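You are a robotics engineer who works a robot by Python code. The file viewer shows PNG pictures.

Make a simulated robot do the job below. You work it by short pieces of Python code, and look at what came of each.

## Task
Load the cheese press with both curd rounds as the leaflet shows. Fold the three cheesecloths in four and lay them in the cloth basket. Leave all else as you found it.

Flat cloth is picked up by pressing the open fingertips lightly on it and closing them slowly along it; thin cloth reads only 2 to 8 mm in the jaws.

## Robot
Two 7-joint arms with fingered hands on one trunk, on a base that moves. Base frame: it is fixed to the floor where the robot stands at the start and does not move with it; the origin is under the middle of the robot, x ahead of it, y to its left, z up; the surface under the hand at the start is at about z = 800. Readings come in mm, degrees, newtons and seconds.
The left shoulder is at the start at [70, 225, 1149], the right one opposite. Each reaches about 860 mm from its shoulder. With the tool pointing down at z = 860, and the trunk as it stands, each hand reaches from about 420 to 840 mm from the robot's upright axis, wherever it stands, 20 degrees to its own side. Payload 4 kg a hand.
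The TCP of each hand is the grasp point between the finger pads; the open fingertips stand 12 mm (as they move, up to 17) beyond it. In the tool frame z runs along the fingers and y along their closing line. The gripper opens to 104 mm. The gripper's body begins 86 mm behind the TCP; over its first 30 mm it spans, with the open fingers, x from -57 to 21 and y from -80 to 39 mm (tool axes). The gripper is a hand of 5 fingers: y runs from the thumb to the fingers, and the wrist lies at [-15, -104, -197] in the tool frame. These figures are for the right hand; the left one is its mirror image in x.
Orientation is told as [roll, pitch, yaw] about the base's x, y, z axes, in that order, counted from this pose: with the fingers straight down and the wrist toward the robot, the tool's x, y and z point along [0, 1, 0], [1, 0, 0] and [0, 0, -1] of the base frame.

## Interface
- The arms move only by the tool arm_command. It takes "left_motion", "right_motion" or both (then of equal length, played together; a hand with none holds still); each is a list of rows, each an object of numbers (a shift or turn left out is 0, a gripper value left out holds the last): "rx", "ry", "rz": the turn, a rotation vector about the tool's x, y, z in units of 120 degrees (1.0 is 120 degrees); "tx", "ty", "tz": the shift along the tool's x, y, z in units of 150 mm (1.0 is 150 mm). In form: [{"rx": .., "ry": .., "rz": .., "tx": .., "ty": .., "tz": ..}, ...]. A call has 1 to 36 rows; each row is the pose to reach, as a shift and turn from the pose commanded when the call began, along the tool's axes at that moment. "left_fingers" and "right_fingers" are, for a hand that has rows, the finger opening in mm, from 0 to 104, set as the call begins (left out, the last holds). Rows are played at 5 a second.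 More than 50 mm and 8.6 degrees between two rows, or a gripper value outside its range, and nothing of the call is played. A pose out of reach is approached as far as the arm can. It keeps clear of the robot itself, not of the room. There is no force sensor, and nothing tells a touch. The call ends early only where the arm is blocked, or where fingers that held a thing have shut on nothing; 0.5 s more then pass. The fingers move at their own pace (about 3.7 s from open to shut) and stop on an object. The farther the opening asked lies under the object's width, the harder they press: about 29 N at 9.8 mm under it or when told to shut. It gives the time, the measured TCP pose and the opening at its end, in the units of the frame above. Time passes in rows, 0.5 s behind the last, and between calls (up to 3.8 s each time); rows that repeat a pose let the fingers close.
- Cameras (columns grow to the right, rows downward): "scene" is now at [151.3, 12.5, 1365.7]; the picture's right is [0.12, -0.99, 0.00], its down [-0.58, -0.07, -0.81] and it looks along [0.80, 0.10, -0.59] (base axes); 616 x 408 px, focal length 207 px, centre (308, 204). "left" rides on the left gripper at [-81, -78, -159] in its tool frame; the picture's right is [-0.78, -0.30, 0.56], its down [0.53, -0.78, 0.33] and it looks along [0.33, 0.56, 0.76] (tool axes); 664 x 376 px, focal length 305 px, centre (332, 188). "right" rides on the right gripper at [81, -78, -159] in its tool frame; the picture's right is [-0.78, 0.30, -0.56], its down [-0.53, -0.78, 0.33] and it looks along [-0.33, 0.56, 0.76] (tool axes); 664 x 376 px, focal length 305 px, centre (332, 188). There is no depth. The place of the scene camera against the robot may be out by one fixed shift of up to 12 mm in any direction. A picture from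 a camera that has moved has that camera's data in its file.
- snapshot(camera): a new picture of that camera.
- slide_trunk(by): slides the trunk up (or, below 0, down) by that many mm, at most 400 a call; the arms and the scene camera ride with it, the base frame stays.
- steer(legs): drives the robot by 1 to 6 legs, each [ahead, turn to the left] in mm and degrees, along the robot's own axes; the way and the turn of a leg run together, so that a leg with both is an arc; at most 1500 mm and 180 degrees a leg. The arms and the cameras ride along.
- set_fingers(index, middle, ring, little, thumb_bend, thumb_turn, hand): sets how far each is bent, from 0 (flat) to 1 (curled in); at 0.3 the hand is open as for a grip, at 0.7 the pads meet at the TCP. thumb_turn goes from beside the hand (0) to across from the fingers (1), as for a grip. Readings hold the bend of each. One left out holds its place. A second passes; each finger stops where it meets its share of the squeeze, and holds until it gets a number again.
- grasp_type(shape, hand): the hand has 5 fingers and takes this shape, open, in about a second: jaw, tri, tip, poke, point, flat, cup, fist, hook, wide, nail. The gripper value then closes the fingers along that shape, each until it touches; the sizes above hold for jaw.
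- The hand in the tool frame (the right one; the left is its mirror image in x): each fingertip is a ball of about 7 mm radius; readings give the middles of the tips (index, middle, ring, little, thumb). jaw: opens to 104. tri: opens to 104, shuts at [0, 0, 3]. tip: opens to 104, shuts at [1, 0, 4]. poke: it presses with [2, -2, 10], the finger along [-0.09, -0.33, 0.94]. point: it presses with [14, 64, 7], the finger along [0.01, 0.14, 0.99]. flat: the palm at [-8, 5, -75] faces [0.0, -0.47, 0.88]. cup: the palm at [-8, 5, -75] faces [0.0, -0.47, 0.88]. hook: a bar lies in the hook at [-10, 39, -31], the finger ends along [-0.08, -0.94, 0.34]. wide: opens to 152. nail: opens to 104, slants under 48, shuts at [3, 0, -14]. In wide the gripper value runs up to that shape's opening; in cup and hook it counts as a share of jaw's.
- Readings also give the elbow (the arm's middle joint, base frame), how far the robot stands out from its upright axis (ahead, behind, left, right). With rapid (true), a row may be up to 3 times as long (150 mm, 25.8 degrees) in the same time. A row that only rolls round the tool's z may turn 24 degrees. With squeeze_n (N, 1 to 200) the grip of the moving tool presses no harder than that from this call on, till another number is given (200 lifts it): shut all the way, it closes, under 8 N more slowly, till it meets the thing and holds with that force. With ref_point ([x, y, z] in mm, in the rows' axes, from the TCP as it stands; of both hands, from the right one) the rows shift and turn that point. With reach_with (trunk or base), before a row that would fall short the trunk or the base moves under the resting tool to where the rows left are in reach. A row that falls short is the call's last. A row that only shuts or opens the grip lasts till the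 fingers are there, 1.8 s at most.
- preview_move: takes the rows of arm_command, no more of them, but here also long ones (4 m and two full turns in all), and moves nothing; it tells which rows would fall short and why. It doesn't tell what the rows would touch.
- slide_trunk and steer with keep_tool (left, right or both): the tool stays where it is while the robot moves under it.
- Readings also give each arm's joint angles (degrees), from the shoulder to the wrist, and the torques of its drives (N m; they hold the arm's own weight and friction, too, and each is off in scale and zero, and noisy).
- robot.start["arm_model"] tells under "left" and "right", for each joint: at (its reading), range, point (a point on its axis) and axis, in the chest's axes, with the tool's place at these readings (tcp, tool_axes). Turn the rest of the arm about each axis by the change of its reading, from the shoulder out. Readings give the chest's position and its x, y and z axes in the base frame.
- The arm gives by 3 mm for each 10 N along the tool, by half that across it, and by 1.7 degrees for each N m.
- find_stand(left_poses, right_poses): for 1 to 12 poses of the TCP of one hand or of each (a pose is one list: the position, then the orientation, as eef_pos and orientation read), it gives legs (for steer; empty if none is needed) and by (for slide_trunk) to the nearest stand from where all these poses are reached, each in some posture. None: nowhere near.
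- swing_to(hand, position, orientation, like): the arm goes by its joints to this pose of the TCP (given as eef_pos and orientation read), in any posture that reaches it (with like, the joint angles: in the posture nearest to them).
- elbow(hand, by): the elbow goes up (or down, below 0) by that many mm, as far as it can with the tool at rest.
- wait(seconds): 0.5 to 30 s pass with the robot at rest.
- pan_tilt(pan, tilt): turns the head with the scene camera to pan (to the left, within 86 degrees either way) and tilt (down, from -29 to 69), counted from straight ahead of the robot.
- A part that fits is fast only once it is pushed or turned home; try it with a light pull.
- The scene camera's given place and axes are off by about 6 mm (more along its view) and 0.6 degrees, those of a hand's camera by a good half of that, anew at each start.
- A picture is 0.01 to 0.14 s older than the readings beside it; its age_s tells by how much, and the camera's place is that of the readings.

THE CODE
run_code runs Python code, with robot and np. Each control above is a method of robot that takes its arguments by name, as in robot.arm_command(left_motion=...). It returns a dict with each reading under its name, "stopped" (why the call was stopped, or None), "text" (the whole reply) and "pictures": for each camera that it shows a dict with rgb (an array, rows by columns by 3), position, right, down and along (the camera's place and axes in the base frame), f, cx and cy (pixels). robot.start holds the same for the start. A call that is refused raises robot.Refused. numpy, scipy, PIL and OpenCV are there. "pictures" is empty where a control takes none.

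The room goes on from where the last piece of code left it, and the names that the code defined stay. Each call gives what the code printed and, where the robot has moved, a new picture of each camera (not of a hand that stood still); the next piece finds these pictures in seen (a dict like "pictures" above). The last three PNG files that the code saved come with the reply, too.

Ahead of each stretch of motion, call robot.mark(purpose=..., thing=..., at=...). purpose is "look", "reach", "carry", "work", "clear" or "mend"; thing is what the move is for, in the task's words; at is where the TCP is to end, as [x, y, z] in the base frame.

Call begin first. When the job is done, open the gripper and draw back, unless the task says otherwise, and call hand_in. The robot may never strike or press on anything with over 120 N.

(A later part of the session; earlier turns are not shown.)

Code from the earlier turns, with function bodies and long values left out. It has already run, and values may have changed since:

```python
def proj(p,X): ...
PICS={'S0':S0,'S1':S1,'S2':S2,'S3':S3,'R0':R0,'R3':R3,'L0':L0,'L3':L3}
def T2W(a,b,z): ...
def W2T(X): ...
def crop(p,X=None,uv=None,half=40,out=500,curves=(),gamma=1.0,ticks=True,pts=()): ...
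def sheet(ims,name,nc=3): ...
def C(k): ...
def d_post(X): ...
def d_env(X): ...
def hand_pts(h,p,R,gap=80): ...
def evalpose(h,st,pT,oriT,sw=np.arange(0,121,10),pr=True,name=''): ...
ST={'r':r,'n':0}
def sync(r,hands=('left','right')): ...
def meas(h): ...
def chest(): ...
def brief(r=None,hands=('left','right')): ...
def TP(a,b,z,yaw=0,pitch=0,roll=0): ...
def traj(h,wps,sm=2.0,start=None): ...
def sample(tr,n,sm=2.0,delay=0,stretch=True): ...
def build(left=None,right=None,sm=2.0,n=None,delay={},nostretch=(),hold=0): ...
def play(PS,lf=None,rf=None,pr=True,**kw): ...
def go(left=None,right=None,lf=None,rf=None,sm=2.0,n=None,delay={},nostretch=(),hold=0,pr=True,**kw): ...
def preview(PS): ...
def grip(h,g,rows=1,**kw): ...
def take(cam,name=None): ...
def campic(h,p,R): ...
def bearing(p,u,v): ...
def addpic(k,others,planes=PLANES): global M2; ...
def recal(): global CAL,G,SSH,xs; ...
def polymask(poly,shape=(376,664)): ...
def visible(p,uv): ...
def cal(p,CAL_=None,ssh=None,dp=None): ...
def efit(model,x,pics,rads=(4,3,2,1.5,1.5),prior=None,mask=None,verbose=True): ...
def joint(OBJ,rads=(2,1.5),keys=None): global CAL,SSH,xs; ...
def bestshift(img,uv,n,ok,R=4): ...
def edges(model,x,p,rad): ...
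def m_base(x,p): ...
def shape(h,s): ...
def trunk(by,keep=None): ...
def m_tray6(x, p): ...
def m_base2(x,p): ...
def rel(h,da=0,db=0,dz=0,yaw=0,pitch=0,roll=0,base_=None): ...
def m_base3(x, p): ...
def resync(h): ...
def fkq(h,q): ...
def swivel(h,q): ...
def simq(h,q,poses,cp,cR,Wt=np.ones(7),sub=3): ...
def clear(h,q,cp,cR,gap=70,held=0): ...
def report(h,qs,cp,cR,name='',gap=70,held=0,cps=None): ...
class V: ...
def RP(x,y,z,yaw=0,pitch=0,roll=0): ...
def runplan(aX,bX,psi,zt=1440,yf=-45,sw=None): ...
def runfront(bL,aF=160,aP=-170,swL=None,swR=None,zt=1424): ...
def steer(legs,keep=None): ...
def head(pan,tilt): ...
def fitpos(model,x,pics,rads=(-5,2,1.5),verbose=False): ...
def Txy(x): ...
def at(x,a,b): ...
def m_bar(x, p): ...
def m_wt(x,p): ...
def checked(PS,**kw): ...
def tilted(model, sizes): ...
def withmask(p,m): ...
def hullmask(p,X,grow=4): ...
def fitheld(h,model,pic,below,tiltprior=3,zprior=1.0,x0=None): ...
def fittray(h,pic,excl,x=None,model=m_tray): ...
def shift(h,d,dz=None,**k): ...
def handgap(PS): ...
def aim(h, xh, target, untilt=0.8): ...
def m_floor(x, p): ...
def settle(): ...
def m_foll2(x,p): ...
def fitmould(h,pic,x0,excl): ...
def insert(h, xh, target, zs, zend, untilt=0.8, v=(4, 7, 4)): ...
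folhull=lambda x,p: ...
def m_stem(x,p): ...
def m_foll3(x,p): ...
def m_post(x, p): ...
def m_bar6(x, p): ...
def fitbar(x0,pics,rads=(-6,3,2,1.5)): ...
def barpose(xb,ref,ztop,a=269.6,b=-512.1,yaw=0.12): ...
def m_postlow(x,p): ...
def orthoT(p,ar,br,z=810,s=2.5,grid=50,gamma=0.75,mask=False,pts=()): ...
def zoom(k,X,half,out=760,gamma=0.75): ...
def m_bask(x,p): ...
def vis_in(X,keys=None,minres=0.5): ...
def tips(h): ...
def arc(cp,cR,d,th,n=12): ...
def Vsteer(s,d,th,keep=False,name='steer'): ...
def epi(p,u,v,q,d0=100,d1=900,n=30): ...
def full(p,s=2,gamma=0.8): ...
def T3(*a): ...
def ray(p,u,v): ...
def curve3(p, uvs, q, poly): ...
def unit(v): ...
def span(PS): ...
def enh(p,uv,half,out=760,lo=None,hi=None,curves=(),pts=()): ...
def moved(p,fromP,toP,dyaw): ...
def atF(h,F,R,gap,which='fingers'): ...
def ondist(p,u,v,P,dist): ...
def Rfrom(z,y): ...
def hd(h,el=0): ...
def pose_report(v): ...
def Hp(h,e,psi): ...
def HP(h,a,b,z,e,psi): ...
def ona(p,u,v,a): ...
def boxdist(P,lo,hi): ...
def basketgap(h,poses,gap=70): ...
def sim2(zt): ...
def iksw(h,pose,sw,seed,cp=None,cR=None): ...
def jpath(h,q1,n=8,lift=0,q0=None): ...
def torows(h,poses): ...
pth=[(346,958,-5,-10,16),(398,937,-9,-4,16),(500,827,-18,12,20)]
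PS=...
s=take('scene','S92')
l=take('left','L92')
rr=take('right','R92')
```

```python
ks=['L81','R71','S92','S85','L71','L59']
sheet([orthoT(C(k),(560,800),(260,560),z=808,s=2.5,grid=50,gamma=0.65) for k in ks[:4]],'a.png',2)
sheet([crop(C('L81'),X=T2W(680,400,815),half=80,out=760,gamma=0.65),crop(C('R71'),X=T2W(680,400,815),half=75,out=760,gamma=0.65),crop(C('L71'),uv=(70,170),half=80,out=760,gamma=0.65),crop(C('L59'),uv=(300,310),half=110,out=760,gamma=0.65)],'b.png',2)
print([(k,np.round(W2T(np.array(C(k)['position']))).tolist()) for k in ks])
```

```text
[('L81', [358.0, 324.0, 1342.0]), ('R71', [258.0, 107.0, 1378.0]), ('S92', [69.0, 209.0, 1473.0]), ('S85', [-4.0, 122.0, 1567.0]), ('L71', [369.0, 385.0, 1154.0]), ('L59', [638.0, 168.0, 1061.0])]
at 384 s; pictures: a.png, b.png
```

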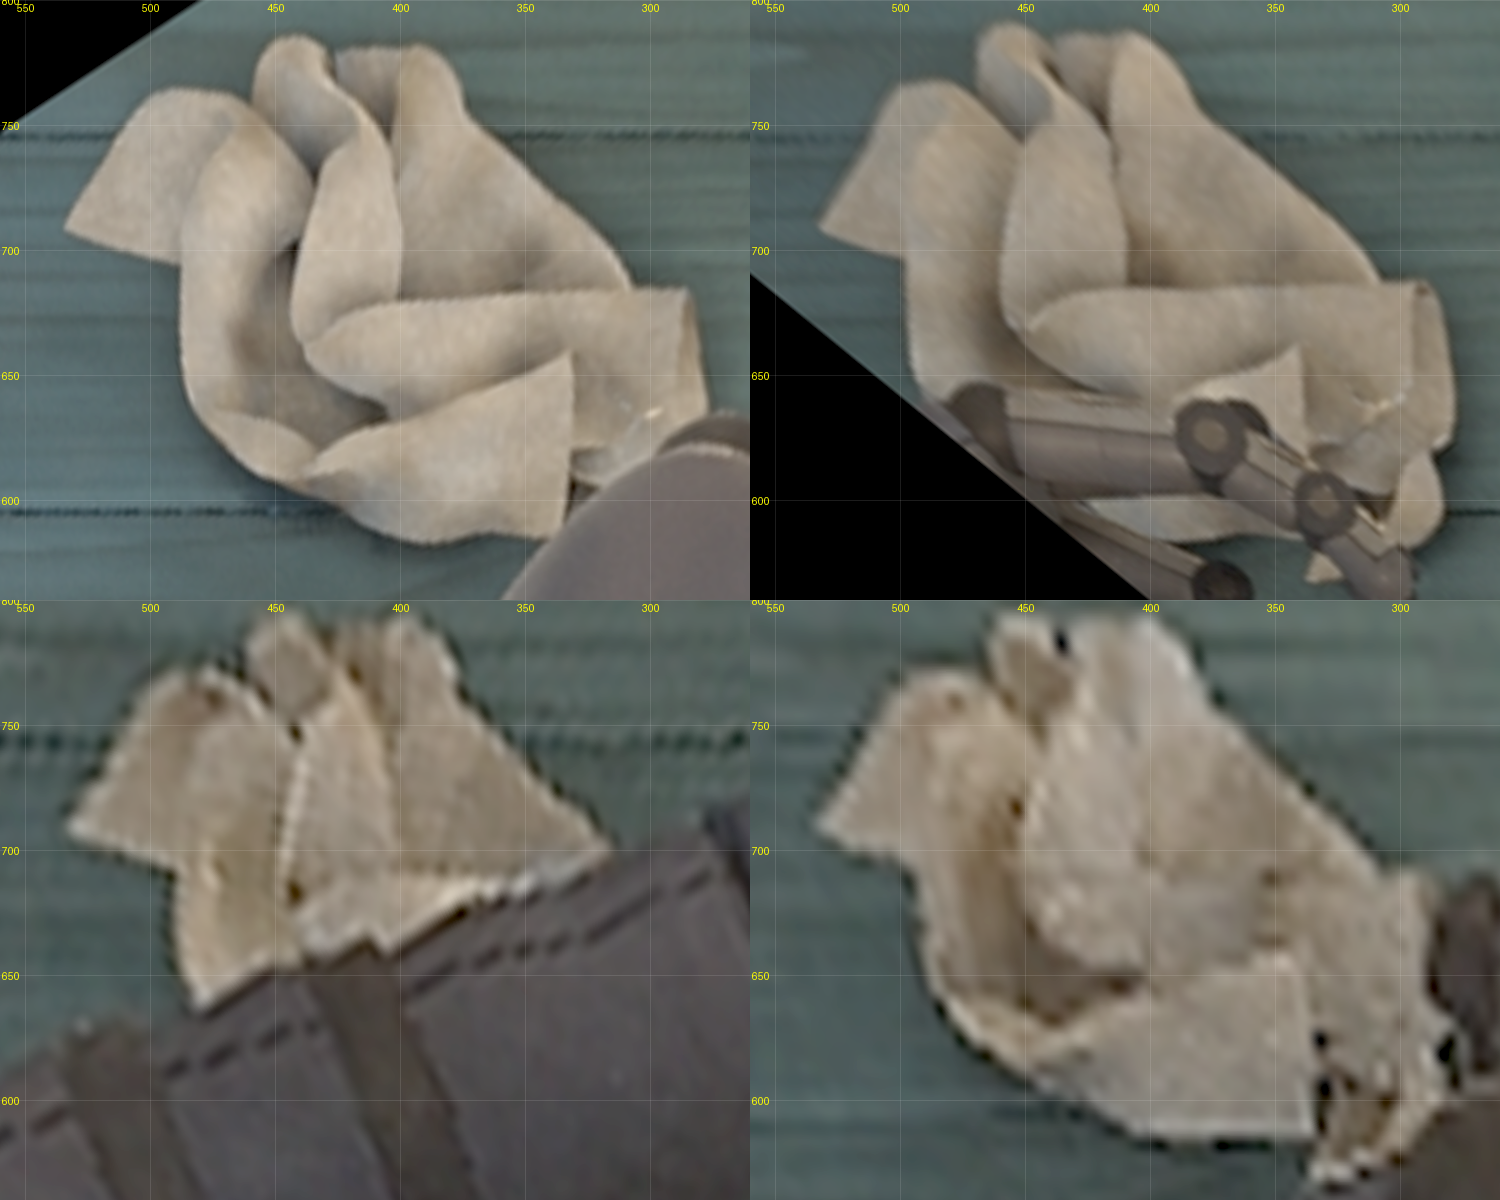

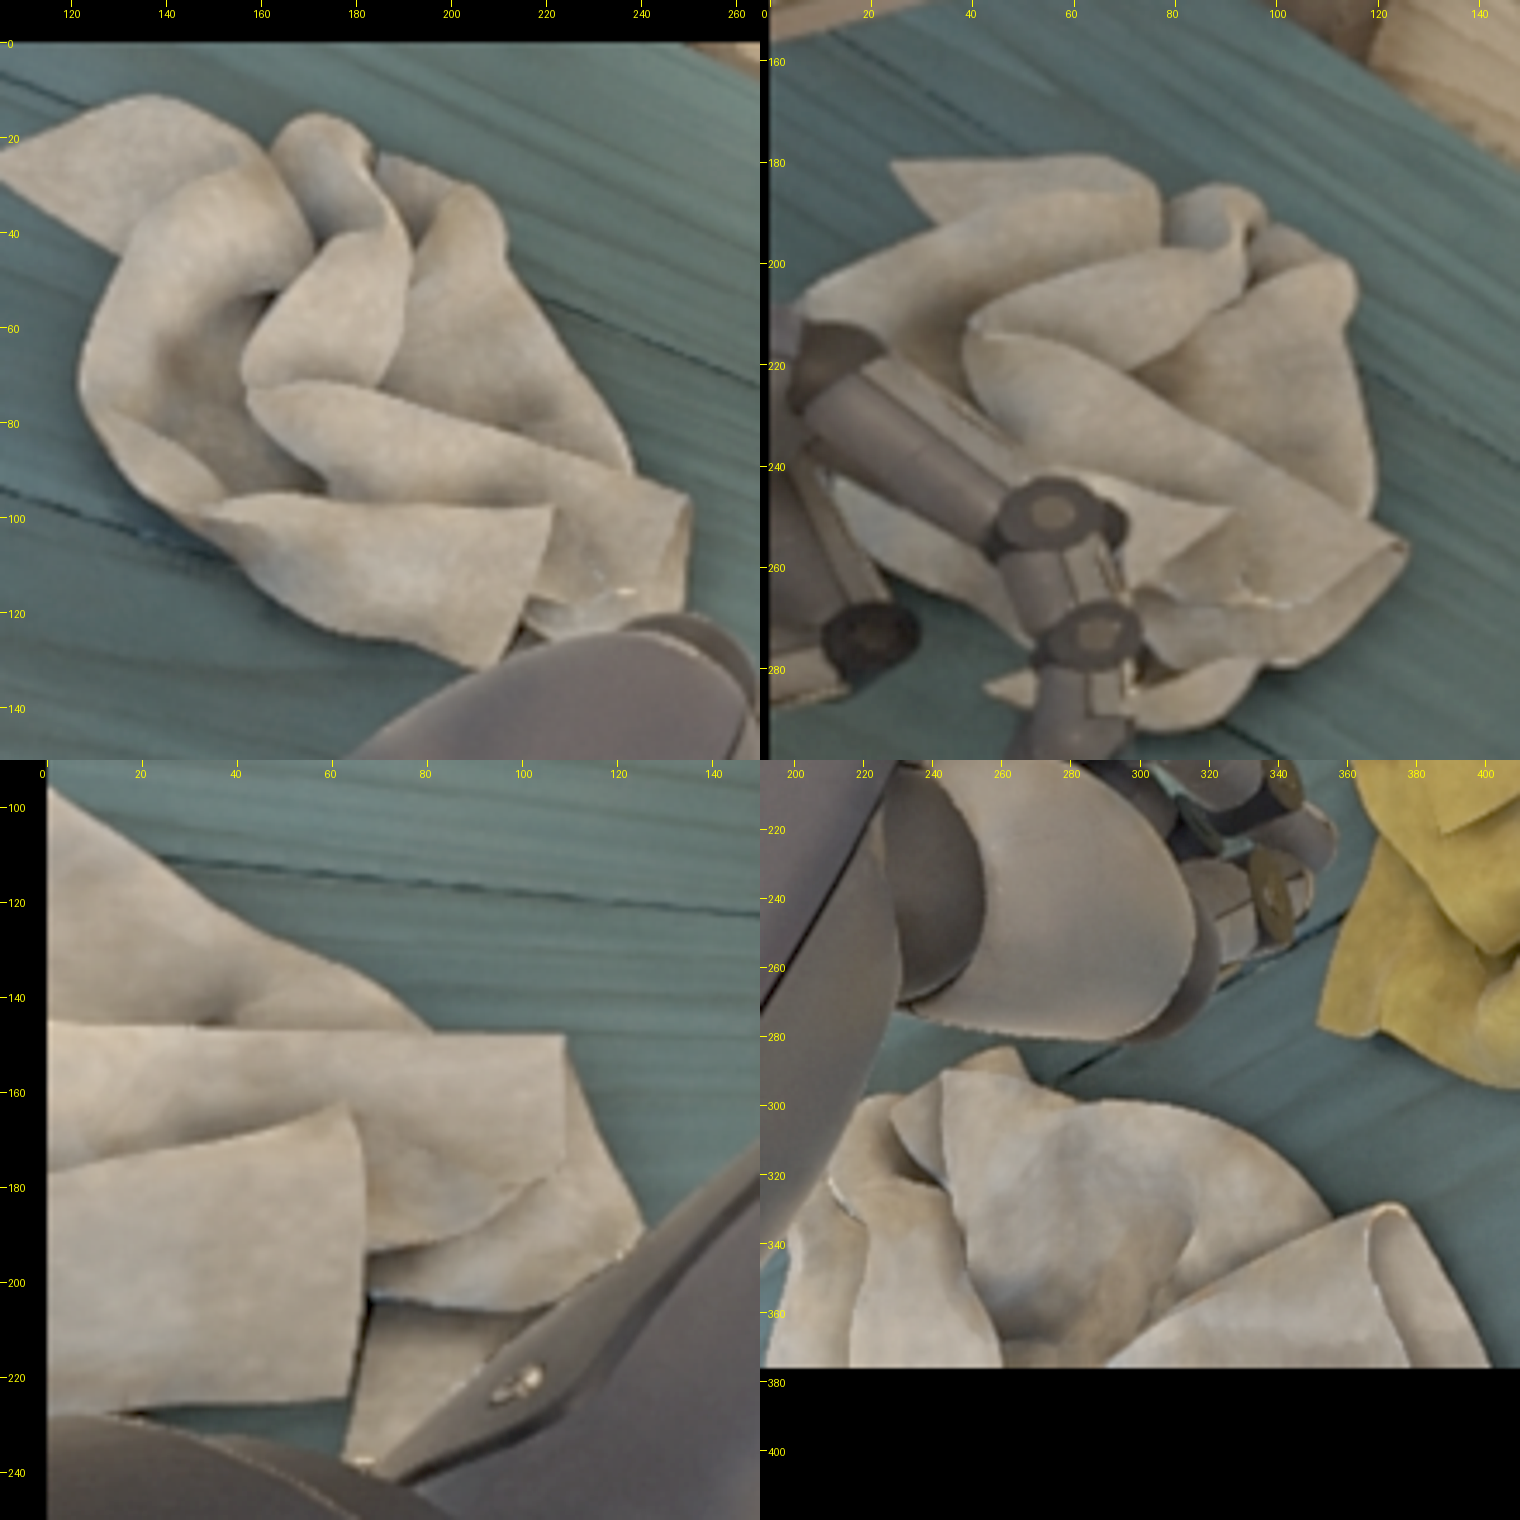

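```python
A81,A71,B71=C('L81'),C('L71'),C('R71')
for nm,args in [('flap far',((A81,221.5,98),(A71,63,162),(B71,92,248.5))),('flap near',((A81,209,132),(A71,63,224))),('fold end',((A81,250,96),(A71,109,148),(B71,125,255))),('W2',((A71,62.5,238),(B71,42,283.5))),('W1',((A81,103,23),(B71,24,180)))]:
    print(nm,T3(*args))
ks=[k for k in PICS if 0<proj(C(k),T2W(600,335,815))[0]<660 and 0<proj(C(k),T2W(600,335,815))[1]<375 and (T2W(600,335,815)-np.array(C(k)['position']))@np.array(C(k)['along'])>0]
ks=sorted(ks,key=lambda k:np.linalg.norm(T2W(600,335,815)-np.array(C(k)['position']))/C(k)['f'])[:12]
print([(k,np.round(W2T(np.array(C(k)['position']))).tolist()) for k in ks])
ims=[]
for k in ks:
    p=C(k); dist=np.linalg.norm(T2W(600,335,815)-np.array(p['position'])); ims.append(crop(p,X=T2W(610,345,815),half=int(90*p['f']/dist),out=380,gamma=0.65,ticks=False))
sheet(ims,'a.png',4)
```

```text
flap far (array([646.4 , 331.4 , 830.53]), np.float64(0.3))
flap near (array([591.35, 335.8 , 797.01]), np.float64(0.4))
fold end (array([673.  , 286.13, 826.27]), np.float64(0.3))
W2 (array([569.55, 338.93, 805.28]), np.float64(0.2))
W1 (array([714.51, 535.14, 804.4 ]), np.float64(1.3))
[('L72', [369.0, 385.0, 1154.0]), ('L71', [369.0, 385.0, 1154.0]), ('L73', [369.0, 385.0, 1154.0]), ('L0', [456.0, 24.0, 1091.0]), ('L91', [289.0, 629.0, 955.0]), ('L90', [290.0, 435.0, 1157.0]), ('L92', [289.0, 620.0, 1065.0]), ('R47', [453.0, 279.0, 1299.0]), ('R45', [463.0, 258.0, 1300.0]), ('R69', [456.0, 86.0, 1242.0]), ('R68', [456.0, 86.0, 1242.0]), ('R67', [403.0, -48.0, 1185.0])]
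at 384 s; pictures: a.png
```

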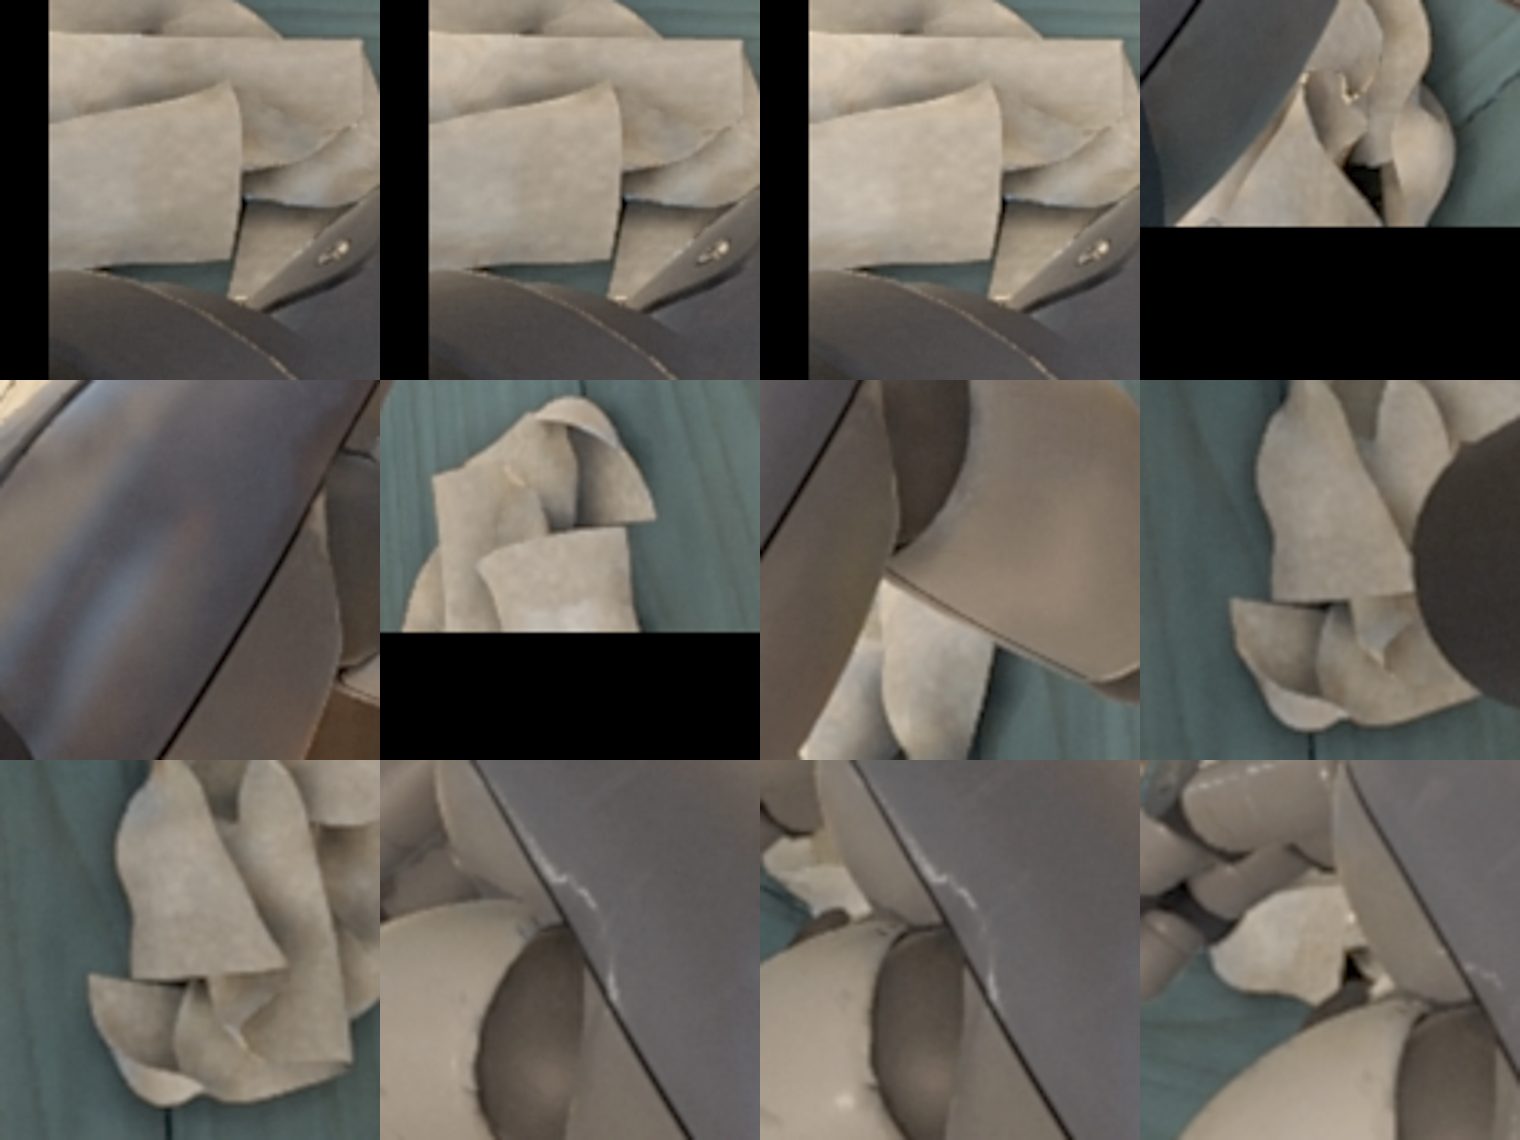

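```python
ks=['R45','R47','L90','L0','R68','R71']; X0=T2W(595,305,815)
ims=[]
for k in ks:
    p=C(k); dist=np.linalg.norm(X0-np.array(p['position'])); ims.append(crop(p,X=X0,half=int(60*p['f']/dist),out=500,gamma=0.65))
sheet(ims,'a.png',3)
sheet([orthoT(C(k),(540,680),(250,380),z=812,s=3.8,grid=20,gamma=0.65) for k in ['R45','L90','L0']],'b.png',3)
```

```text
at 384 s; pictures: a.png, b.png
```

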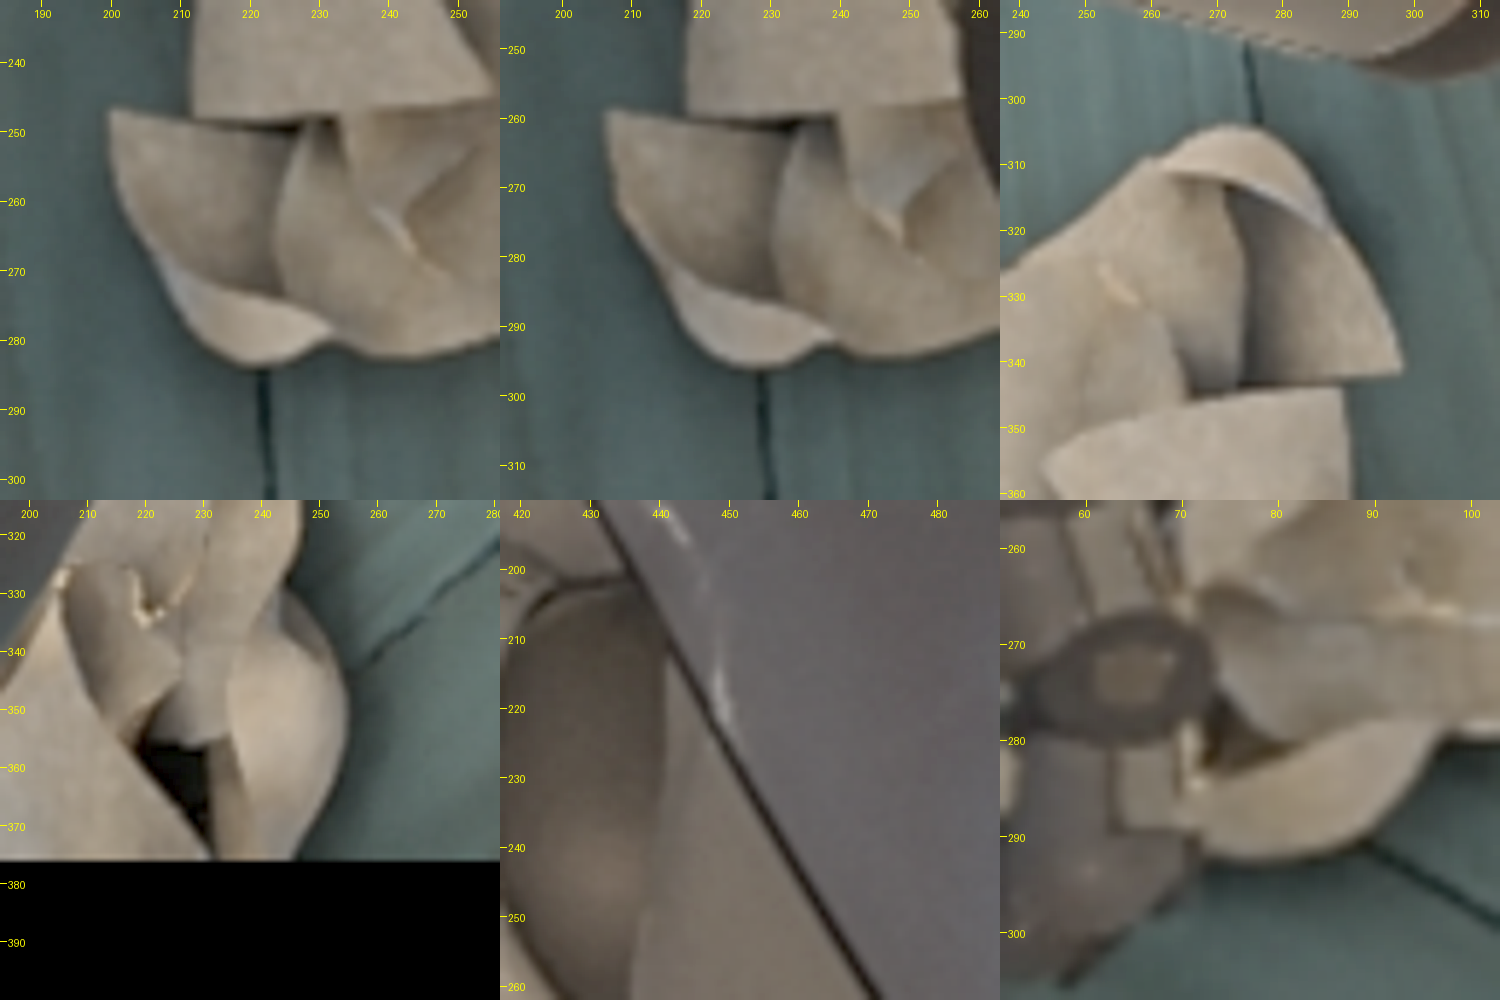

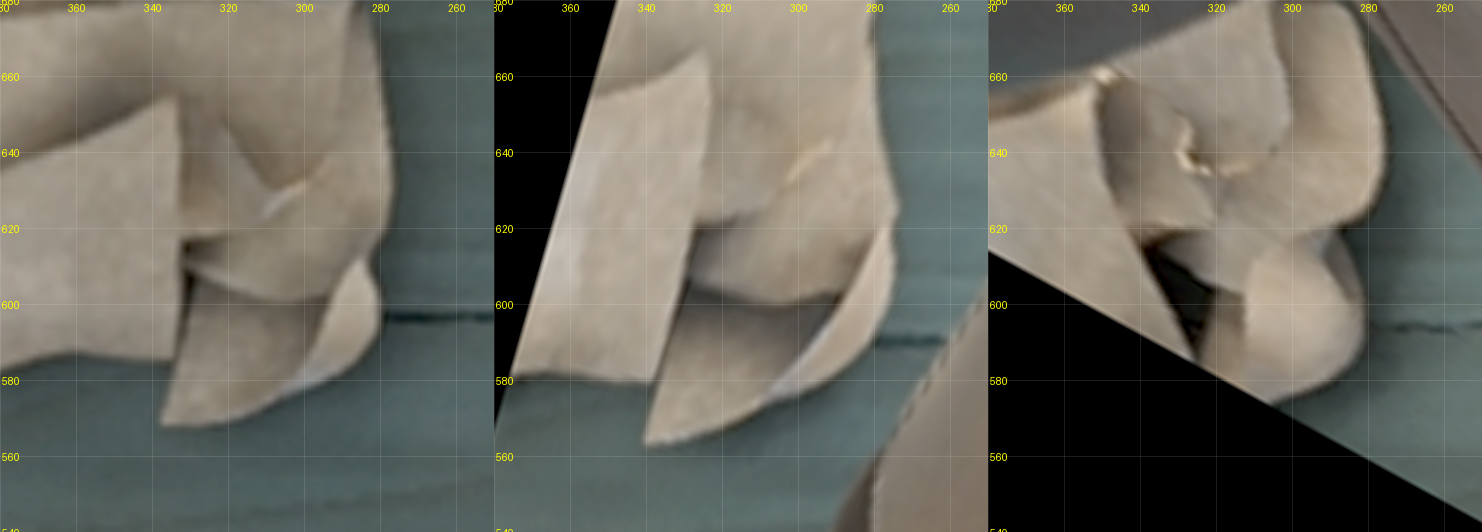

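```python
robot.mark(purpose='reach',thing='white cheesecloth',at=list(map(float,T2W(580,295,815))))
Rw=[TP(300,350,950,yaw=85,pitch=0),TP(520,290,915,yaw=68),TP(577,293,865,yaw=61)+(25,)]
Lw=[RP(440,290,970,yaw=-15,roll=-72)]
PS=build(left=Lw,right=Rw,delay={'left':3},nostretch=('right',))
print(handgap(PS),basketgap('left',PS['left'],50),basketgap('right',PS['right'],30))
cp,cR=chest()
for h,v in PS.items(): report(h,simq(h,ST['r'][h+'_joint angles'],v,cp,cR,sub=2),cp,cR,h+'(%d)'%len(v))
```

```text
13.113789088594238 68.5 55.9
left(19)     arm leaf 778 post 800 | hand leaf 605 post 791 wall 528 | marg 4 J5 | L 507-568 | sw 63..94 end 94 [ 12  67 -39  83 159 -56 -34]
right(19)    arm leaf 122 post 262 | hand leaf 303 post 539 wall 306 | marg 21 J2 | L 375-532 | sw 67..79 end 79 [ 58  33 -79  75  60 -39   9]
at 384 s; pictures: none, as the robot has not moved
```

```python
Lw=[RP(520,190,965,yaw=-15,roll=-68)]
PS=build(left=Lw,right=Rw,delay={'left':5},nostretch=('right',))
print(handgap(PS),basketgap('left',PS['left'],50),basketgap('right',PS['right'],30))
if handgap(PS)>22:
    checked(PS,lf=50,rf=26)
    s=take('scene','S93'); rr=take('right','R93')
    tp=[W2T(t) for t in tips('right')[[0,1,4]]]; print(np.round(tp,1))
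    sheet([crop(rr,X=T2W(590,305,812),half=75,out=760,gamma=0.65),orthoT(rr,(520,680),(230,390),z=812,s=4.75,grid=20,gamma=0.65,pts=tp)],'a.png',2)
```

```text
13.113789088594238 71.9 55.9
at 384 s; pictures: none, as the robot has not moved
```

```python
Rw=[TP(245,385,950,yaw=88,pitch=4),TP(400,300,935,yaw=76),TP(530,290,910,yaw=66),TP(577,293,865,yaw=61)+(25,)]
PS=build(left=Lw,right=Rw,delay={'left':4},nostretch=('right',))
print(handgap(PS),basketgap('left',PS['left'],50),basketgap('right',PS['right'],30))
if handgap(PS)>22:
    checked(PS,lf=50,rf=26)
    s=take('scene','S93'); rr=take('right','R93')
    tp=[W2T(t) for t in tips('right')[[0,1,4]]]; print(np.round(tp,1))
    sheet([crop(rr,X=T2W(590,305,812),half=75,out=760,gamma=0.65),orthoT(rr,(520,680),(230,390),z=812,s=4.75,grid=20,gamma=0.65,pts=tp)],'a.png',2)
```

```text
29.0895210264539 71.9 55.9
left(20)     arm leaf 778 post 800 | hand leaf 605 post 791 wall 514 | marg 24 J5 | L 512-577 | sw 62..76 end 76 [ 28  53 -46  81 139 -45 -18]
right(20)    arm leaf 122 post 252 | hand leaf 303 post 524 wall 306 | marg 21 J2 | L 374-532 | sw 66..80 end 80 [ 58  33 -80  75  60 -39  10]
t 388.4 chest [-72.1, 135.1, 1295.7] hd 37.12
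left T [354.9 535.7 964.8] oriT [-68.    0.2   9.4] err [ 0.  -0.3 -0. ] gap 48.6 q [ 28  53 -47  81 139 -45 -18] elbT [ -72  659 1117]
right T [577.3 293.8 864.3] oriT [ 0.1  0.  61.3] err [ 0.3  0.8 -0.7] gap 25.1 q [ 58  32 -80  74  60 -39   9] elbT [ 407  -74 1145]
[[578.7 315.4 859.8]
 [594.7 307.9 860.2]
 [567.1 275.  861.2]]
at 388 s; pictures: scene, right, left, a.png
```

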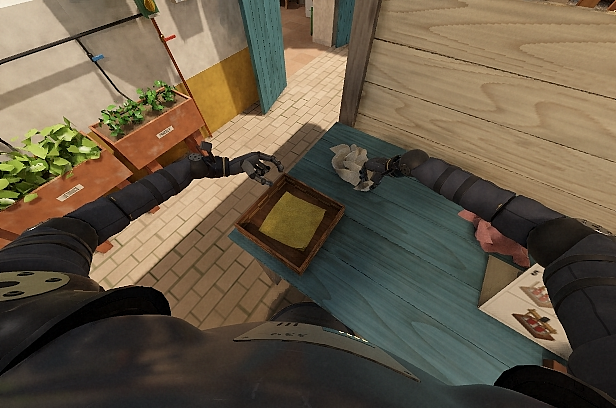

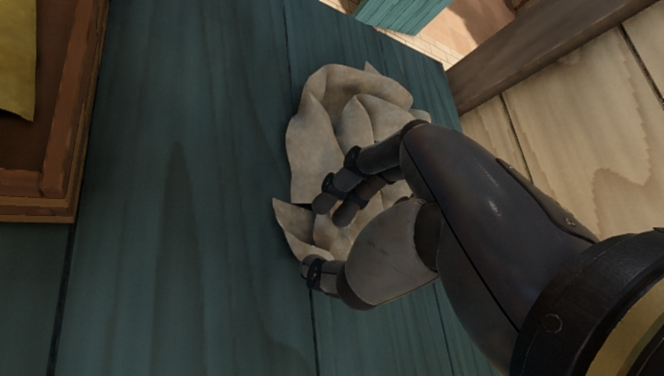

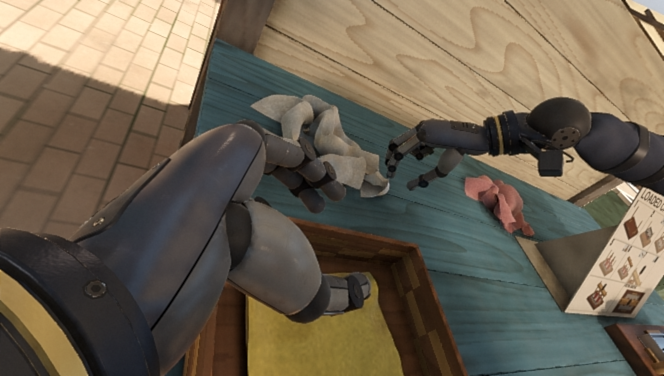

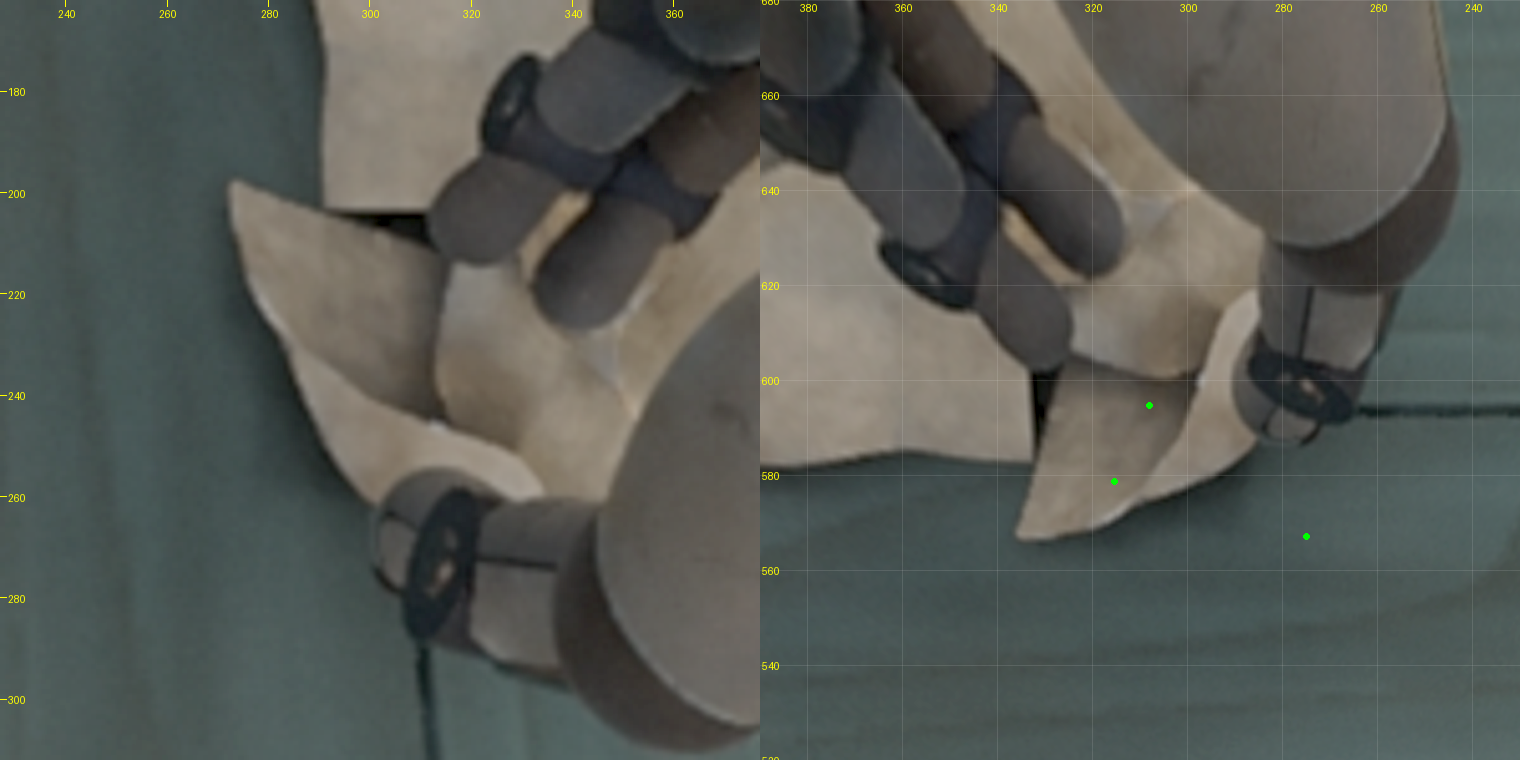

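```python
go(right=[TP(576.5,295,830,yaw=61,pitch=-1)+(20,),TP(576.5,295,814,yaw=61,pitch=-1)+(10,)])
r0=take('right','R94')
grip('right',0,rows=4,squeeze_n=15); print(ST['r']['right_fingertips'])
r1=take('right','R95')
robot.mark(purpose='carry',thing='white cheesecloth',at=list(map(float,T2W(540,270,900))))
go(right=[rel('right',dz=15)+(10,),TP(545,275,900,yaw=61)+(25,)]); print(ST['r']['right_fingertips'])
r2=take('right','R96'); l=take('left','L96')
sheet([crop(p,uv=(315,245),half=70,out=700,gamma=0.65) for p in (r0,r1,r2)]+[crop(l,X=T2W(580,320,850),half=70,out=700,gamma=0.65)],'a.png',2)
```

```text
t 389.9 chest [-72.1, 135.1, 1295.7] hd 37.12
right T [576.5 295.9 813.6] oriT [ 0.3 -0.8 61.3] err [ 0.   0.9 -0.4] gap 25.1 q [ 54  29 -80  66  61 -33   4] elbT [ 395  -58 1122]
t 392.6 chest [-72.2, 135.1, 1295.7] hd 37.12
right T [576.5 296.2 813.9] oriT [ 0.3 -0.9 61.3] err [-0.   1.2 -0.1] gap 0.0 q [ 54  29 -80  67  61 -33   5] elbT [ 395  -58 1122]
[[9.8, -1.2, 3.2], [-10.7, 0.7, 4.1], [-24.8, -5.5, -64.7], [-37.5, -6.0, -69.9], [0.0, -4.1, 2.2]]
t 394.4 chest [-72.1, 135.1, 1296.5] hd 37.12
right T [545.2 275.7 899.4] oriT [ 0.  -0.1 61. ] err [ 0.2  0.7 -0.6] gap 0.0 q [ 58  39 -78  89  55 -44  18] elbT [ 404 -110 1157]
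[[9.8, -1.2, 3.2], [-10.7, 0.7, 4.1], [-25.1, -5.0, -65.4], [-37.5, -6.0, -69.9], [0.0, -4.1, 2.2]]
at 395 s; pictures: scene, right, a.png
```

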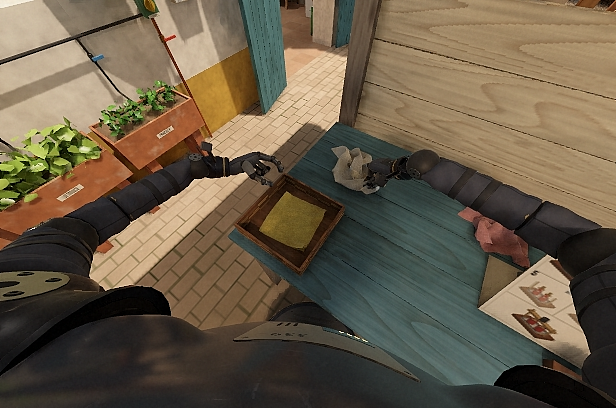

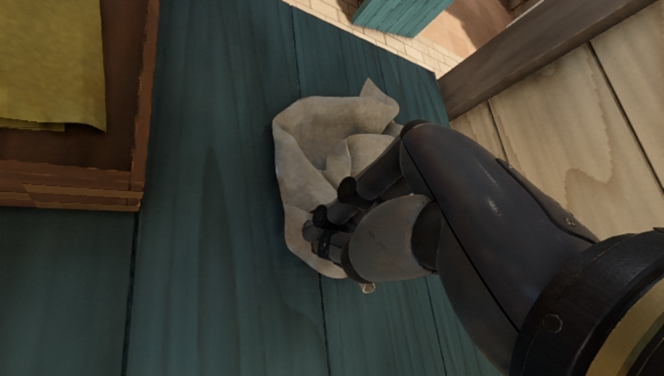

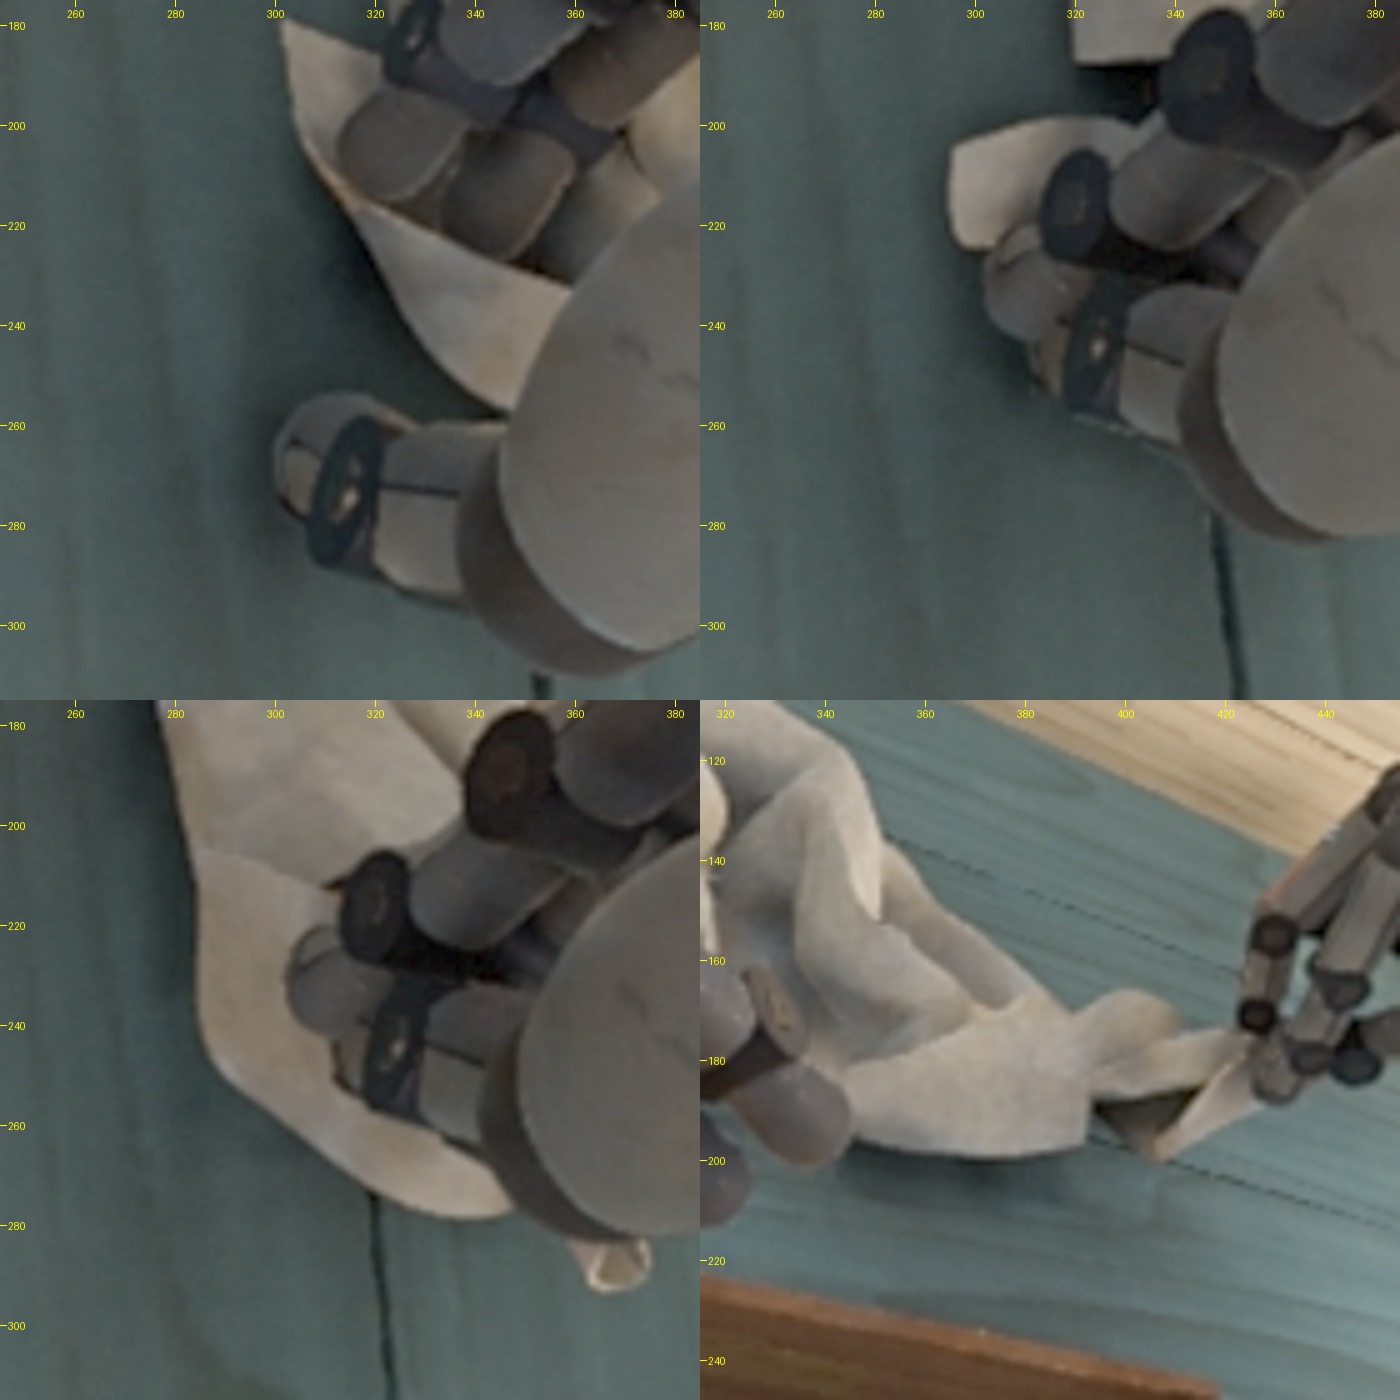

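```python
tg=TP(470,190,1090,yaw=70,pitch=-20)
V('right').go([tg],'lift').steer(-110,-24.5,True).trunk(1370).go([TP(330,110,1300,yaw=90,pitch=-25)],'in')
V('left').steer(-110,-24.5).trunk(1370)
robot.mark(purpose='carry',thing='white cheesecloth',at=list(map(float,T2W(330,110,1300))))
checked(build(right=[tg+(30,)]))
s=take('scene','S97'); l=take('left','L97'); rr=take('right','R97')
sheet([crop(s,X=T2W(540,280,900),half=50,out=760,gamma=0.7),crop(l,X=T2W(540,280,920),half=130,out=760,gamma=0.7)],'a.png',2)
```

```text
lift (8)     arm leaf 122 post 207 | hand leaf 234 post 424 wall 341 | marg 16 J4 | L 321-476 | sw 79..86 end 86 [ 61  73 -69 127  69 -33  13]
steer        arm leaf 199 post 178 | hand leaf 236 post 424 wall 423 | marg 16 J4 | L 321-524 | sw 70 [ 72  21 -71  77  93 -44 -26] axis [-147.  125.] tcp [ 470.  190. 1090.]
trunk        arm leaf 226 post 199 | hand leaf 236 post 424 wall 423 | marg 44 J2 | L 524-524 | sw 70..70 end 70 [ 72  21 -71  77  93 -44 -26]
in (7)       arm leaf 280 post 257 | hand leaf 290 post 460 wall 431 | marg 40 J4 | L 428-517 | sw 66..70 end 66 [ 75  40 -58 103 115 -60 -33]
steer        arm leaf 655 post 776 | hand leaf 451 post 648 wall 511 | marg 24 J5 | L 512-512 | sw 76 [ 28  53 -47  81 139 -45 -18] axis [-147.  125.] tcp [374. 313. 965.]
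trunk        arm leaf 655 post 776 | hand leaf 451 post 648 wall 511 | marg 24 J5 | L 512-512 | sw 76..76 end 76 [ 28  53 -47  81 139 -45 -18]
right(10)    arm leaf 122 post 207 | hand leaf 235 post 424 wall 341 | marg 16 J4 | L 321-477 | sw 79..86 end 86 [ 61  73 -69 127  69 -33  13]
t 397.0 chest [-72.0, 135.2, 1297.0] hd 37.12
right T [ 469.5  190.9 1089.5] oriT [  0.2 -19.9  69.8] err [-0.5  0.9 -0.5] gap 0.0 q [ 60  73 -68 127  68 -33  13] elbT [ 338 -267 1246]
at 397 s; pictures: scene, right, a.png
```

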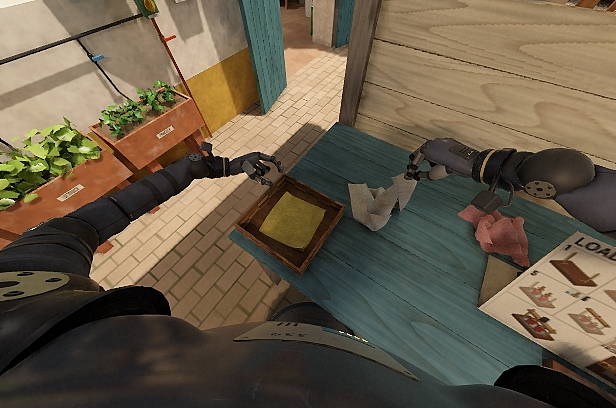

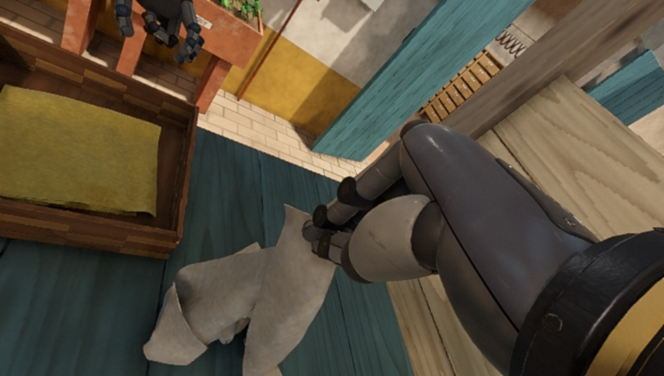

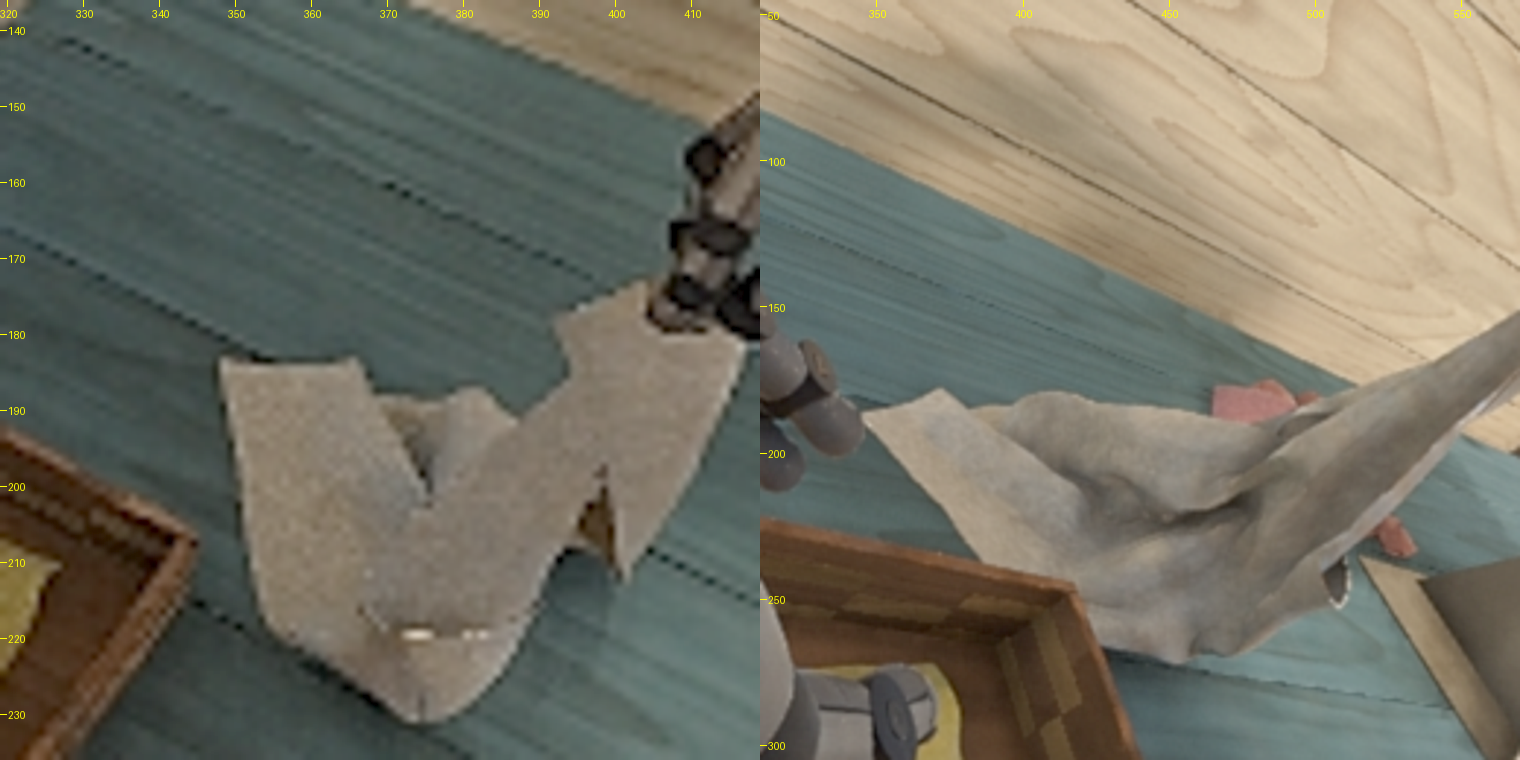

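```python
s=take('scene','S97'); l=take('left','L97'); rr=take('right','R97')
sheet([crop(s,X=T2W(540,280,900),half=50,out=760,gamma=0.7),crop(l,uv=(490,200),half=150,out=760,gamma=0.7),crop(rr,uv=(245,280),half=110,out=760,gamma=0.7)],'a.png',2)
```

```text
at 398 s; pictures: a.png
```

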